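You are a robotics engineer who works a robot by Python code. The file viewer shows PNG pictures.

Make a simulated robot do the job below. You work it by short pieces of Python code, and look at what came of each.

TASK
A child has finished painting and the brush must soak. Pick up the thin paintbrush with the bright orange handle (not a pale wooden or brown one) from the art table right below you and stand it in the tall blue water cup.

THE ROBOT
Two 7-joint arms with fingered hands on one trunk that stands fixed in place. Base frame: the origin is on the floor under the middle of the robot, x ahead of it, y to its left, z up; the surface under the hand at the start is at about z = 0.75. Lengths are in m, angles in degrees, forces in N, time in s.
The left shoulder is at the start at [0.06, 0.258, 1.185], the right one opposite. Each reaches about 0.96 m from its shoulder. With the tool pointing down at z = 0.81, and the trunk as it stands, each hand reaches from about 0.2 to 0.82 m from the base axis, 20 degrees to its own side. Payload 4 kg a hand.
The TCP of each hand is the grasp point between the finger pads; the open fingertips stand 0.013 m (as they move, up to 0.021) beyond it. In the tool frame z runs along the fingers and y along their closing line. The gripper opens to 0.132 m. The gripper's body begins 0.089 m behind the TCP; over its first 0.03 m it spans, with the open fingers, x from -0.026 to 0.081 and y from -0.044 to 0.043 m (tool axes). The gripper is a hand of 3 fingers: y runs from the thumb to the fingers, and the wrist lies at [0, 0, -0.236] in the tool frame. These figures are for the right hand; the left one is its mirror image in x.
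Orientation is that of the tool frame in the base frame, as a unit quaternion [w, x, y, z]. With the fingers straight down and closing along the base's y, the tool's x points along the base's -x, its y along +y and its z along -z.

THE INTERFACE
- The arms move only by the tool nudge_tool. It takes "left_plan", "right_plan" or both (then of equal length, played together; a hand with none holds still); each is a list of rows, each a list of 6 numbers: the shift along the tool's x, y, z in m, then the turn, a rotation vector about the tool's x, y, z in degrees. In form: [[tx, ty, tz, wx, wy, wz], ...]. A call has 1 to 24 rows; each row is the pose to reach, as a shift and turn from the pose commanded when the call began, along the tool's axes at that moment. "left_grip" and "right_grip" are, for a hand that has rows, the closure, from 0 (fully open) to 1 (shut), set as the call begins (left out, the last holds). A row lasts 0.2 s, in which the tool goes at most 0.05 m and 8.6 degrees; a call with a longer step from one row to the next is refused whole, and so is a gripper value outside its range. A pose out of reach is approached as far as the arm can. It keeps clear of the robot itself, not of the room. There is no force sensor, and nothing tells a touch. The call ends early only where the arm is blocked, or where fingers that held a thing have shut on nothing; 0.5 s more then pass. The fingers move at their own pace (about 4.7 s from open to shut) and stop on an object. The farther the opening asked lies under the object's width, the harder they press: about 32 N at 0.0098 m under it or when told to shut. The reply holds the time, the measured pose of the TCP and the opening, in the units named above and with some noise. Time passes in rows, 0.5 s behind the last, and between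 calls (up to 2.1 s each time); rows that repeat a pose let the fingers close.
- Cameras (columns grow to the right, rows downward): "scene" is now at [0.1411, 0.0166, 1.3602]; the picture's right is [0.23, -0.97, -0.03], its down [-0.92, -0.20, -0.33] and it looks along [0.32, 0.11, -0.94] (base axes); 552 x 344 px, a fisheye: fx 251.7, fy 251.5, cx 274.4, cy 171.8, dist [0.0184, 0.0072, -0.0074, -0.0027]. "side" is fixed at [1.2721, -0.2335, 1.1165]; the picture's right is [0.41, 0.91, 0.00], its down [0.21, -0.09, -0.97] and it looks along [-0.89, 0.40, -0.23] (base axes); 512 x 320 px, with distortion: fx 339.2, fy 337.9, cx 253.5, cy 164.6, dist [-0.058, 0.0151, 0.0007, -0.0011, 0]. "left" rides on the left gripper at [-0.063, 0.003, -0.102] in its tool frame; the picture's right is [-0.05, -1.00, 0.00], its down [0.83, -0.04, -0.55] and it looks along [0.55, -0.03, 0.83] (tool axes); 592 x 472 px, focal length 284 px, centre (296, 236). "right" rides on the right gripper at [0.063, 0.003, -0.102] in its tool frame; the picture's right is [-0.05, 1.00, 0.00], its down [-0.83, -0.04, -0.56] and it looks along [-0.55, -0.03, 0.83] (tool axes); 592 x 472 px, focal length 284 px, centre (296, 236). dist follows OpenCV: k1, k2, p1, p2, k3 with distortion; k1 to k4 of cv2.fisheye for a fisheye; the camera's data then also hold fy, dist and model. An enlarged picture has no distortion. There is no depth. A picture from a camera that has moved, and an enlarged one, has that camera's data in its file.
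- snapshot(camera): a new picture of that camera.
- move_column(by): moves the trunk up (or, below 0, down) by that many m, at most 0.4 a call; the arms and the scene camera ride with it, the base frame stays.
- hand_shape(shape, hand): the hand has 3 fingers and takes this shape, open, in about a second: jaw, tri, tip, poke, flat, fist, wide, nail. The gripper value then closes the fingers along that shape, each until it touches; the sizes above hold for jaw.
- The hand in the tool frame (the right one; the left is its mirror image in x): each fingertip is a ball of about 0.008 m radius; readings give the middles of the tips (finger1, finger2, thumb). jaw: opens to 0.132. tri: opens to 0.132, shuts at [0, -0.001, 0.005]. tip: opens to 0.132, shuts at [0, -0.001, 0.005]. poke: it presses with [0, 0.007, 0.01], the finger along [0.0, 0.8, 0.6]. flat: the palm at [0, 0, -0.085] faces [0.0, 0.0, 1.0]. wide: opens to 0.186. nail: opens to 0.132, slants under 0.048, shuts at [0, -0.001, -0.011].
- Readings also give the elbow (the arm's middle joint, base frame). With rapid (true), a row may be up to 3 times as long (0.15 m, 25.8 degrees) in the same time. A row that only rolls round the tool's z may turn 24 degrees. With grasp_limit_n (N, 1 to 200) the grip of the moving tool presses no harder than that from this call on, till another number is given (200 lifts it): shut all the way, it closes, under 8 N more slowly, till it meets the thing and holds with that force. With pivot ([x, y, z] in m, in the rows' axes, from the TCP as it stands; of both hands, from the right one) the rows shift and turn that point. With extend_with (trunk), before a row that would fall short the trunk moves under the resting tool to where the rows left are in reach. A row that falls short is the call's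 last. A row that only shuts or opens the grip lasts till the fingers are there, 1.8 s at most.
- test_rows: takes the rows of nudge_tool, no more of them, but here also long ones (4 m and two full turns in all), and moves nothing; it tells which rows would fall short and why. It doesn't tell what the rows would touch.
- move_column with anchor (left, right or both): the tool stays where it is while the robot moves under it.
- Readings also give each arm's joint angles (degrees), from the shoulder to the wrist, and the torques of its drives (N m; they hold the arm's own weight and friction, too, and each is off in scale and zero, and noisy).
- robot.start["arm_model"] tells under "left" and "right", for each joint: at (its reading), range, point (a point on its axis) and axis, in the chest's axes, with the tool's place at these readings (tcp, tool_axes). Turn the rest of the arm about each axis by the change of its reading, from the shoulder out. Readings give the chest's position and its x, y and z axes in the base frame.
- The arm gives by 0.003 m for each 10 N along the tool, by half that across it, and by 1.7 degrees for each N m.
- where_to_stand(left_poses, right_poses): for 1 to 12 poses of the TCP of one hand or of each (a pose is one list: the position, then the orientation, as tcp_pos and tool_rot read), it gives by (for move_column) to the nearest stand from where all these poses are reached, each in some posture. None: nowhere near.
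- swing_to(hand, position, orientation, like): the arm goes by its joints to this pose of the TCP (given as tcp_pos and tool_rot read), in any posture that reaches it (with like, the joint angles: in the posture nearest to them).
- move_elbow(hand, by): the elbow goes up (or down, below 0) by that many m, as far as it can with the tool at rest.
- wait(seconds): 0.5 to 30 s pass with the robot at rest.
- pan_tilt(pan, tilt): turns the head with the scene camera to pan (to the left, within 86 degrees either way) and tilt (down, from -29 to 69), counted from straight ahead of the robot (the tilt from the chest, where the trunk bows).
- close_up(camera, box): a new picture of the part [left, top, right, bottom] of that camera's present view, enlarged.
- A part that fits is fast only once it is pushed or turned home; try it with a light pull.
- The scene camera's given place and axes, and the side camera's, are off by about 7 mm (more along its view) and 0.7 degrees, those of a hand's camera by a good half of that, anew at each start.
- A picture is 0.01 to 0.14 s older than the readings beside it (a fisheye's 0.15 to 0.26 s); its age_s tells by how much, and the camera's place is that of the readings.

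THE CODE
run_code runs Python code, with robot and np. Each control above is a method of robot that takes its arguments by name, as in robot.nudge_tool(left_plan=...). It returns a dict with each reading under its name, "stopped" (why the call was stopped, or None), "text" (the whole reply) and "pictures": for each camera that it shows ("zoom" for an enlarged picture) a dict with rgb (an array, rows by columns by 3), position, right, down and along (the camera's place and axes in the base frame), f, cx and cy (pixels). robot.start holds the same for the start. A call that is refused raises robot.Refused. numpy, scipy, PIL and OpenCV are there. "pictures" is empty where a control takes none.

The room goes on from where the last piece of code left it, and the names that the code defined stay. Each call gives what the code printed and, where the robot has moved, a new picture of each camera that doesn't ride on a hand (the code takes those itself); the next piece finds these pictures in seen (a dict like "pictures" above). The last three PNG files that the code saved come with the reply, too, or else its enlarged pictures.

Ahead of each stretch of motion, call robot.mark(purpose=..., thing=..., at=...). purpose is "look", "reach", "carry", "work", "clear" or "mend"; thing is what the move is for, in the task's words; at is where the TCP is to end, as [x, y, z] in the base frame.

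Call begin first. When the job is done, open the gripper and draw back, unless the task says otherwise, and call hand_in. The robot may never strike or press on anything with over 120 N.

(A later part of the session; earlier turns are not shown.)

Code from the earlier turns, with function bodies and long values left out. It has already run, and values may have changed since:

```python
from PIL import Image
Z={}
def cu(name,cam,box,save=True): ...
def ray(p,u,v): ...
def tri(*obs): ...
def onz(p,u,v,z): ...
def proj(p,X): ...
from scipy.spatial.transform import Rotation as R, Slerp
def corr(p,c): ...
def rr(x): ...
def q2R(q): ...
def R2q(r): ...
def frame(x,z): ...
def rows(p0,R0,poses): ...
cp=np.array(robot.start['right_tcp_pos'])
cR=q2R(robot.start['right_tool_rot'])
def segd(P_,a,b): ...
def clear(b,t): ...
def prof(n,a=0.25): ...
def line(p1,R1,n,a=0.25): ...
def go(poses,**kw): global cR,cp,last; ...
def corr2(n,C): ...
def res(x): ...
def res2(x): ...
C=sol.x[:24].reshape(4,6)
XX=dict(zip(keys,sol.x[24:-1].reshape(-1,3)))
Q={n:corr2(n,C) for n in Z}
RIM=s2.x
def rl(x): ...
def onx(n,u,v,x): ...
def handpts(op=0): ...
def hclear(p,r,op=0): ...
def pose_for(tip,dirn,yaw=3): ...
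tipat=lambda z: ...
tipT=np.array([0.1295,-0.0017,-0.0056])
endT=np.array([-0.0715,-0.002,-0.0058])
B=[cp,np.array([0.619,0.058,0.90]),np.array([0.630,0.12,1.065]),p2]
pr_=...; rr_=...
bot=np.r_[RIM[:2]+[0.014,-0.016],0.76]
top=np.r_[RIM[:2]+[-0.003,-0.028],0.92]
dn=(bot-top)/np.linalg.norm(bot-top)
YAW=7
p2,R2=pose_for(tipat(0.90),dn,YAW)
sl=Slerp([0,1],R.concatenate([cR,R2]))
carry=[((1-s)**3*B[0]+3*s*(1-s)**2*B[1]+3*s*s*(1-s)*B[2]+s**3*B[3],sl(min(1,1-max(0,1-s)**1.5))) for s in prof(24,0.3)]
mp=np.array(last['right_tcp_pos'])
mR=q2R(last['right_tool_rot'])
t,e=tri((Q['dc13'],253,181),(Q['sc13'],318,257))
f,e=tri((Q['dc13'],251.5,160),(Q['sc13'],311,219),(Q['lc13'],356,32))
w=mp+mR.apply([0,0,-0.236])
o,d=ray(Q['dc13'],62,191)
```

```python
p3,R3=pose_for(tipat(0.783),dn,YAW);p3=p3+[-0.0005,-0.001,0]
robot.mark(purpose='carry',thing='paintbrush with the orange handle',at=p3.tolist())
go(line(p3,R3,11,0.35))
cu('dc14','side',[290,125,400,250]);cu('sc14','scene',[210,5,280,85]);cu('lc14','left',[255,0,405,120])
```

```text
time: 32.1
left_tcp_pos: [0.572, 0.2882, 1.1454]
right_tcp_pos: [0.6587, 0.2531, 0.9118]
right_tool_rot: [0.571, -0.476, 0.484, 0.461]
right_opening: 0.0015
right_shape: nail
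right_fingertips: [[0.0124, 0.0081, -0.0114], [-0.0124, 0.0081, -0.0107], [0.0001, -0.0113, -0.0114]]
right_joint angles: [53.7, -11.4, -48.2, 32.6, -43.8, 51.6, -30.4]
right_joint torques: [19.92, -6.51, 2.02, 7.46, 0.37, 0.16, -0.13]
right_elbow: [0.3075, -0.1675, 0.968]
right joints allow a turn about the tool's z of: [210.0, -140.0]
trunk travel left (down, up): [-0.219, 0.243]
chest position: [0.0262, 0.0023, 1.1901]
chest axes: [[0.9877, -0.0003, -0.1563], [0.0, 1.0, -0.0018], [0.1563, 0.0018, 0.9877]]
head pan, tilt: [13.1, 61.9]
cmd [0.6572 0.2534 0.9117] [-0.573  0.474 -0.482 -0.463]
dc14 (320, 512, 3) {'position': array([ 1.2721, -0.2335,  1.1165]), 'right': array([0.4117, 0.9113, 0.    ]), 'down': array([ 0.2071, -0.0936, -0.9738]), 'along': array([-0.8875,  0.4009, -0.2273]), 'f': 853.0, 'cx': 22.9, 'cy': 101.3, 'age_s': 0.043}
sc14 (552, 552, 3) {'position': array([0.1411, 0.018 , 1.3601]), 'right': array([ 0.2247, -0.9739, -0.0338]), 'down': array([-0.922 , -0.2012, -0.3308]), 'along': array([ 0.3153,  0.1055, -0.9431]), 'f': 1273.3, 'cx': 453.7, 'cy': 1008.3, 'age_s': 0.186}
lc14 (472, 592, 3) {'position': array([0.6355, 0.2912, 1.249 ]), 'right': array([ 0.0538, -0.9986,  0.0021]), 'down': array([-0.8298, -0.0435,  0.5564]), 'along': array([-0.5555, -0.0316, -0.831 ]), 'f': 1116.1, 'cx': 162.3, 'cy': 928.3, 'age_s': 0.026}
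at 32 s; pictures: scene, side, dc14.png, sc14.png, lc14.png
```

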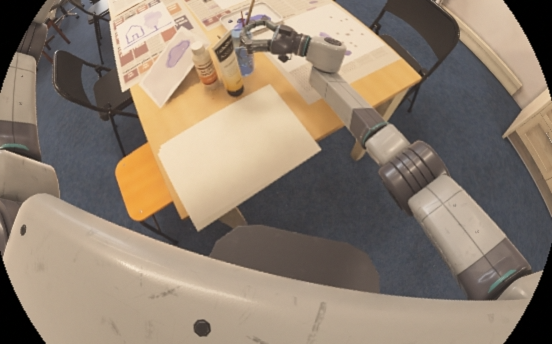

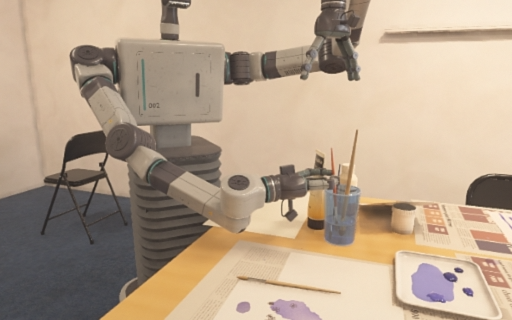

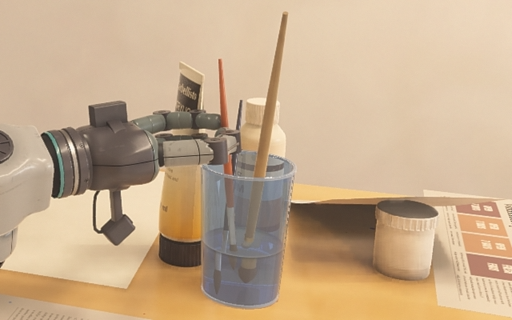

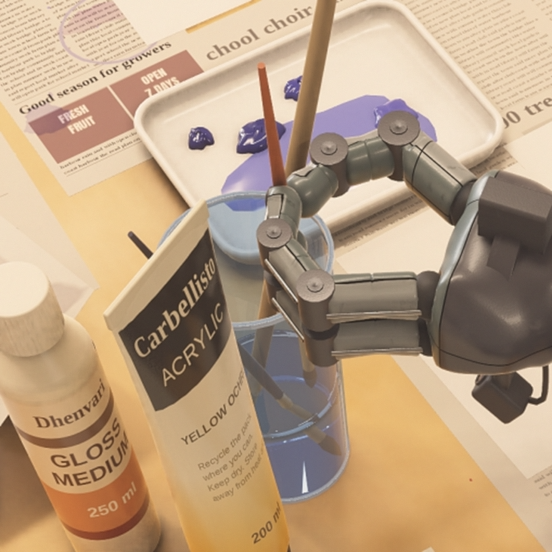

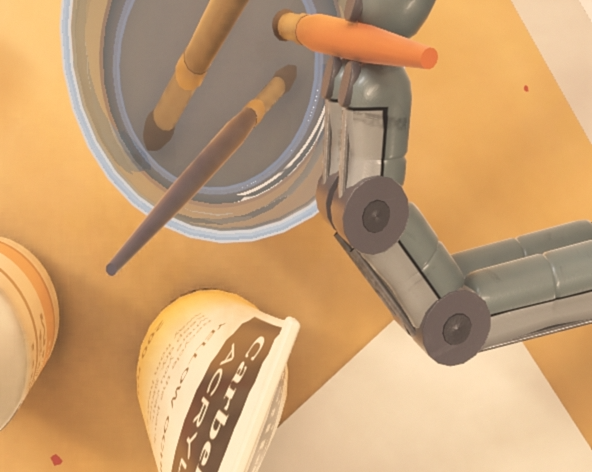

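```python
robot.mark(purpose='clear',thing='paintbrush with the orange handle',at=cp.tolist())
go([(cp,cR)],right_grip=0.87)
cu('dc15','side',[290,125,400,250]);cu('sc15','scene',[210,5,280,85]);cu('lc15','left',[255,0,405,120])
```

```text
time: 33.4
left_tcp_pos: [0.572, 0.2882, 1.1455]
right_tcp_pos: [0.6586, 0.2534, 0.9122]
right_tool_rot: [0.571, -0.477, 0.483, 0.461]
right_opening: 0.016
right_shape: nail
right_fingertips: [[0.0117, 0.0161, -0.0109], [-0.0125, 0.0158, -0.0117], [0.0001, -0.0176, -0.0118]]
right_joint angles: [53.7, -11.4, -48.2, 32.6, -43.8, 51.6, -30.5]
right_joint torques: [19.9, -6.93, 1.46, 7.39, 0.36, 0.16, -0.17]
right_elbow: [0.3075, -0.1675, 0.968]
right joints allow a turn about the tool's z of: [210.0, -140.0]
trunk travel left (down, up): [-0.219, 0.243]
chest position: [0.0262, 0.0023, 1.1902]
chest axes: [[0.9877, -0.0003, -0.1562], [0.0, 1.0, -0.0018], [0.1562, 0.0018, 0.9877]]
head pan, tilt: [13.1, 61.9]
cmd [0.6572 0.2534 0.9117] [-0.573  0.474 -0.482 -0.463]
dc15 (320, 512, 3) {'position': array([ 1.2721, -0.2335,  1.1165]), 'right': array([0.4117, 0.9113, 0.    ]), 'down': array([ 0.2071, -0.0936, -0.9738]), 'along': array([-0.8875,  0.4009, -0.2273]), 'f': 853.0, 'cx': 22.9, 'cy': 101.3, 'age_s': 0.02}
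sc15 (552, 552, 3) {'position': array([0.1411, 0.018 , 1.3601]), 'right': array([ 0.2246, -0.9739, -0.0338]), 'down': array([-0.922 , -0.2012, -0.3308]), 'along': array([ 0.3153,  0.1055, -0.9431]), 'f': 1273.3, 'cx': 453.7, 'cy': 1008.3, 'age_s': 0.164}
lc15 (472, 592, 3) {'position': array([0.6355, 0.2913, 1.2491]), 'right': array([ 0.0538, -0.9985,  0.002 ]), 'down': array([-0.8298, -0.0436,  0.5564]), 'along': array([-0.5555, -0.0316, -0.831 ]), 'f': 1116.1, 'cx': 162.3, 'cy': 928.3, 'age_s': 0.037}
at 33 s; pictures: scene, side, dc15.png, sc15.png, lc15.png
```

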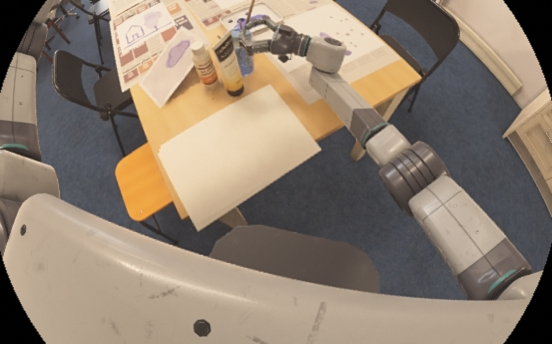

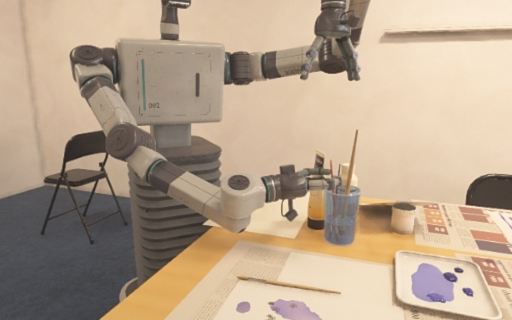

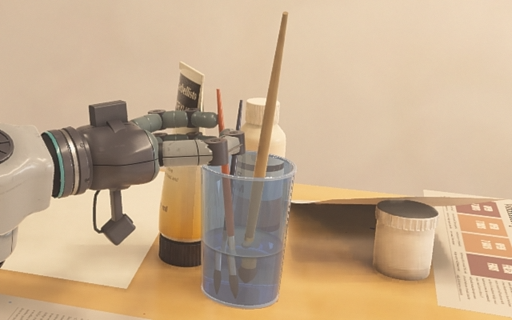

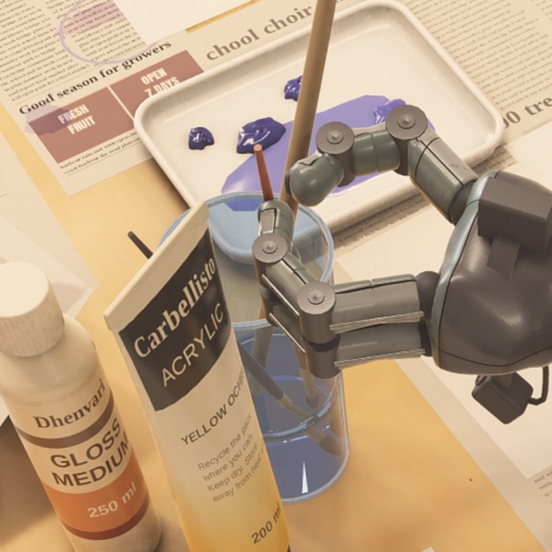

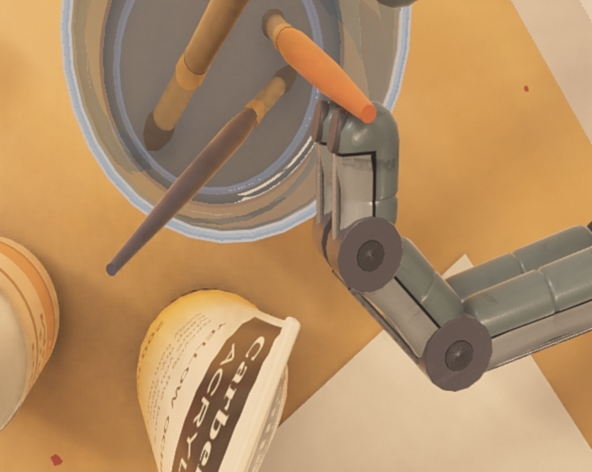

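```python
zt_=cR.apply([0,0,1]);zt_[2]=0
B=[cp,cp-zt_*0.025+[0,0,0.012],cp-zt_*0.08+[0,0,0.045],cp-zt_*0.15+[0,0,0.10]]
robot.mark(purpose='clear',thing='paintbrush with the orange handle',at=B[3].tolist())
go([((1-s)**3*B[0]+3*s*(1-s)**2*B[1]+3*s*s*(1-s)*B[2]+s**3*B[3],cR) for s in prof(12,0.35)])
cu('dc16','side',[290,125,400,250]);cu('sc16','scene',[210,5,280,85]);cu('lc16','left',[240,0,390,120])
```

```text
time: 36.7
left_tcp_pos: [0.572, 0.2881, 1.1455]
right_tcp_pos: [0.6407, 0.1034, 1.0124]
right_tool_rot: [0.571, -0.477, 0.483, 0.461]
right_opening: 0.016
right_shape: nail
right_fingertips: [[0.0117, 0.0161, -0.0109], [-0.0125, 0.0158, -0.0117], [0.0001, -0.0176, -0.0118]]
right_joint angles: [48.8, 15.2, -46.5, 70.8, -48.5, 48.3, -7.1]
right_joint torques: [19.78, -1.41, 7.87, 7.13, 0.55, -0.01, -0.25]
right_elbow: [0.2934, -0.3242, 0.9435]
right joints allow a turn about the tool's z of: [240.0, -170.0]
trunk travel left (down, up): [-0.219, 0.243]
chest position: [0.0273, 0.0012, 1.189]
chest axes: [[0.9877, -0.0002, -0.1562], [0.0, 1.0, -0.001], [0.1562, 0.001, 0.9877]]
head pan, tilt: [13.1, 61.9]
cmd [0.6402 0.105  1.0117] [-0.573  0.474 -0.482 -0.463]
dc16 (320, 512, 3) {'position': array([ 1.2721, -0.2335,  1.1165]), 'right': array([0.4117, 0.9113, 0.    ]), 'down': array([ 0.2071, -0.0936, -0.9738]), 'along': array([-0.8875,  0.4009, -0.2273]), 'f': 853.0, 'cx': 22.9, 'cy': 101.3, 'age_s': 0.021}
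sc16 (552, 552, 3) {'position': array([0.141 , 0.0169, 1.3601]), 'right': array([ 0.2246, -0.9738, -0.0345]), 'down': array([-0.922 , -0.2009, -0.331 ]), 'along': array([ 0.3154,  0.1062, -0.943 ]), 'f': 1273.3, 'cx': 453.7, 'cy': 1008.3, 'age_s': 0.165}
lc16 (472, 592, 3) {'position': array([0.6355, 0.2912, 1.2491]), 'right': array([ 0.0538, -0.9985,  0.002 ]), 'down': array([-0.8298, -0.0435,  0.5563]), 'along': array([-0.5554, -0.0316, -0.831 ]), 'f': 1116.1, 'cx': 221.3, 'cy': 928.3, 'age_s': 0.038}
at 37 s; pictures: scene, side, dc16.png, sc16.png, lc16.png
```

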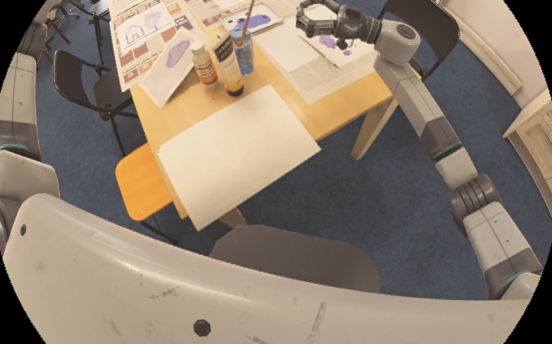

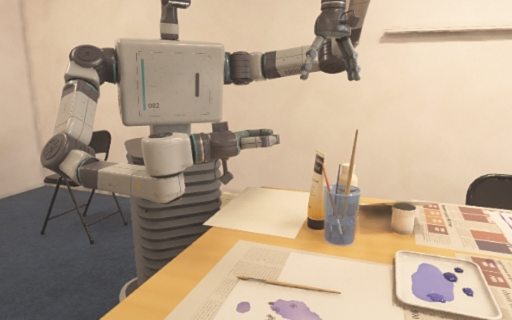

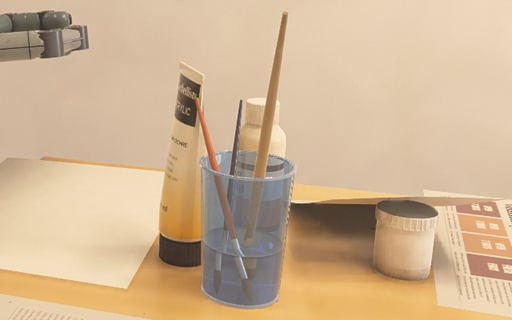

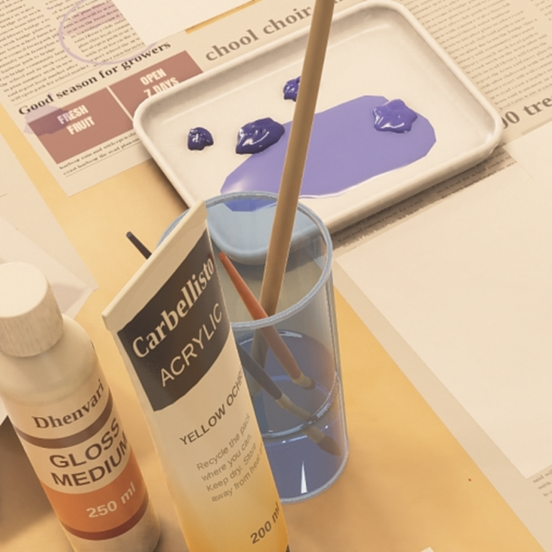

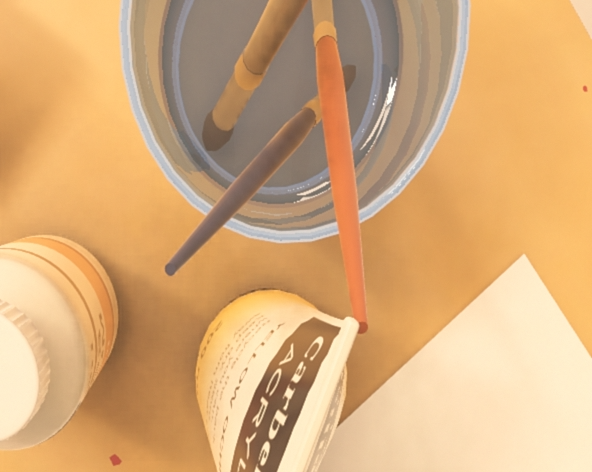

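```python
for n in['dc16','sc16','lc16']:Q[n]=corr2(n,C)
en,e=tri((Q['lc16'],363,328),(Q['dc16'],195.5,96));f,e2=tri((Q['lc16'],326,38),(Q['dc16'],233,240),(Q['sc16'],297,378))
d=(f-en)/np.linalg.norm(f-en);tp=en+d*0.201
print('end',en,e,'fer',f,e2,'tip',tp,'lean',np.degrees(np.arccos(-d[2])))
x=en+d*(RIM[2]-en[2])/d[2];print('radius at rim',np.linalg.norm(x[:2]-RIM[:2]),'tip radius',np.linalg.norm(tp[:2]-RIM[:2]))
print('tube',tri((Q['lc16'],352,321),(Q['sc16'],204,200))[0],'dark',tri((Q['lc16'],170,271),(Q['sc16'],129,234),(Q['dc16'],241,100))[0],XX['dark'])
Image.fromarray(np.hstack([Z['lc']['rgb'],Z['lc16']['rgb']])).save('cmp.png')
p=robot.snapshot(camera='right')['pictures']['right'];Image.fromarray(p['rgb']).resize((1184,944),Image.LANCZOS).save('r.png')
cu('dt','side',[300,140,364,200])
```

```text
end [0.6015 0.256  0.9373] [0.0001, 0.0001] fer [0.6652 0.2617 0.8072] [0.0021, 0.0014, 0.0017] tip [0.6898 0.2639 0.757 ] lean 26.179275083937313
radius at rim 0.03624696941456782 tip radius 0.031225104552453153
tube [0.605  0.2608 0.9577] dark [0.6109 0.3042 0.9307] [0.6108 0.3042 0.9309]
dt (320, 512, 3) {'position': array([ 1.2721, -0.2335,  1.1165]), 'right': array([0.4117, 0.9113, 0.    ]), 'down': array([ 0.2071, -0.0936, -0.9738]), 'along': array([-0.8875,  0.4009, -0.2273]), 'f': 1790.2, 'cx': -160.9, 'cy': 131.3, 'age_s': 0.021}
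at 37 s; pictures: cmp.png, r.png, dt.png
```

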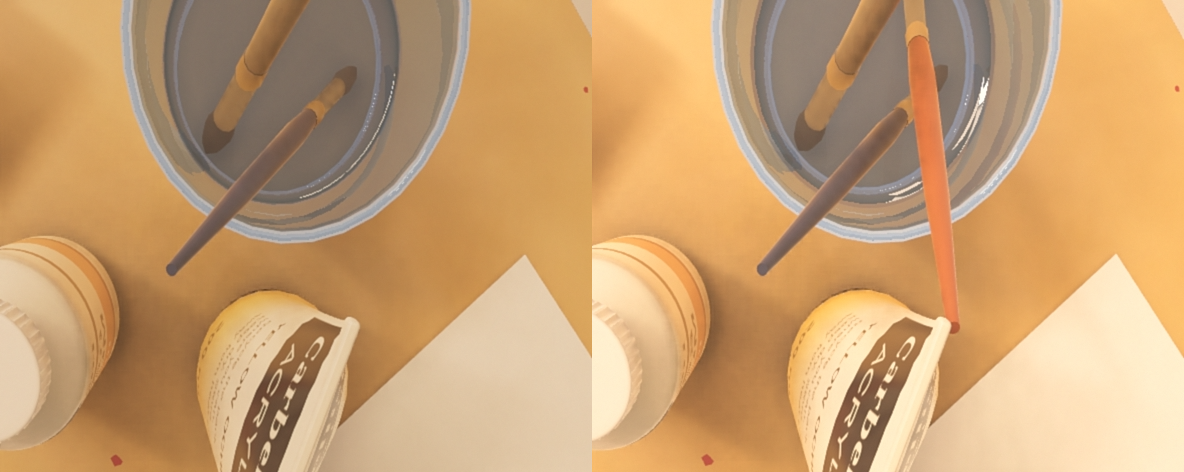

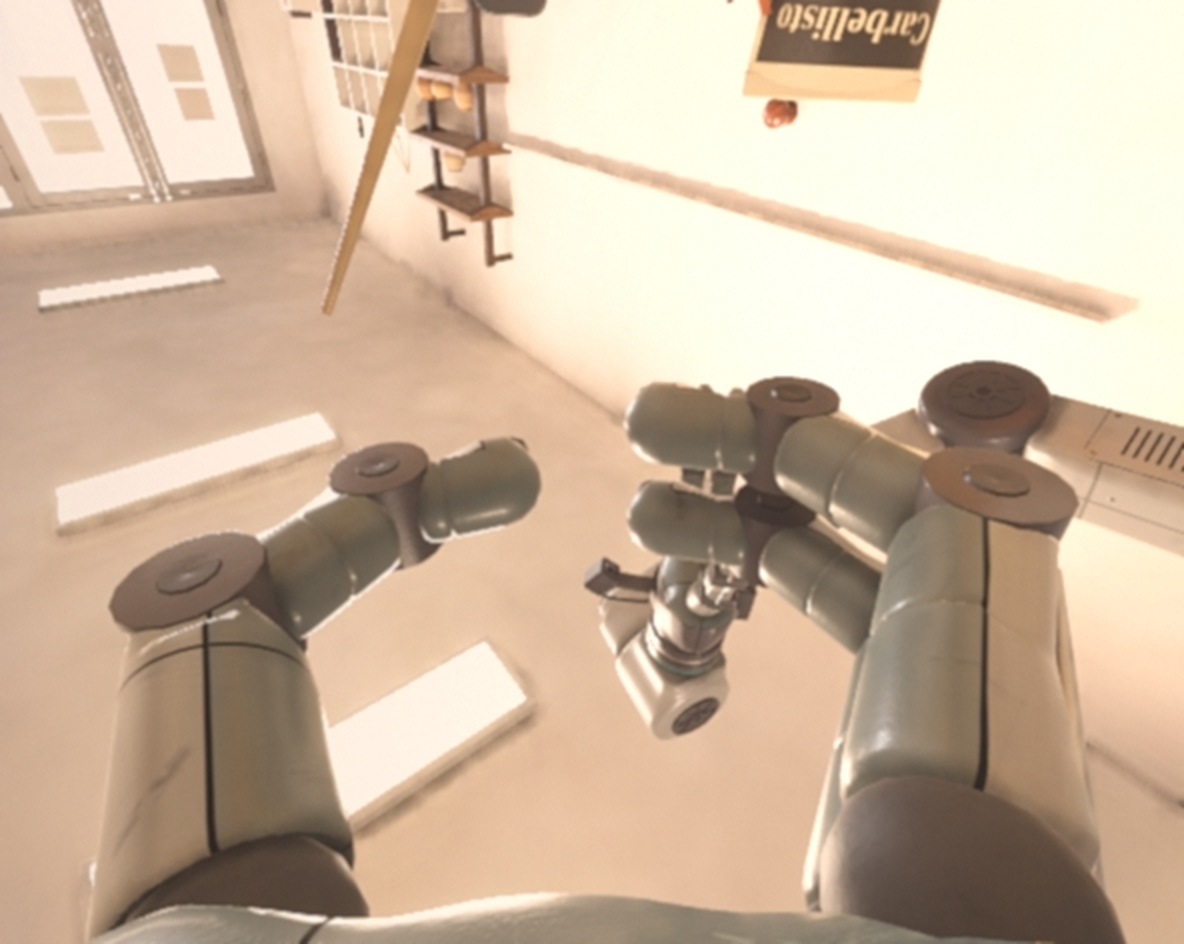

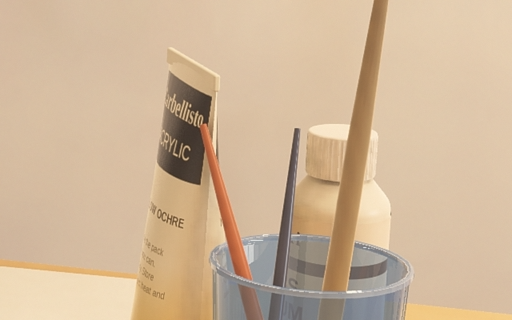

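Request:
hand_in()

```text
Handed in.
```

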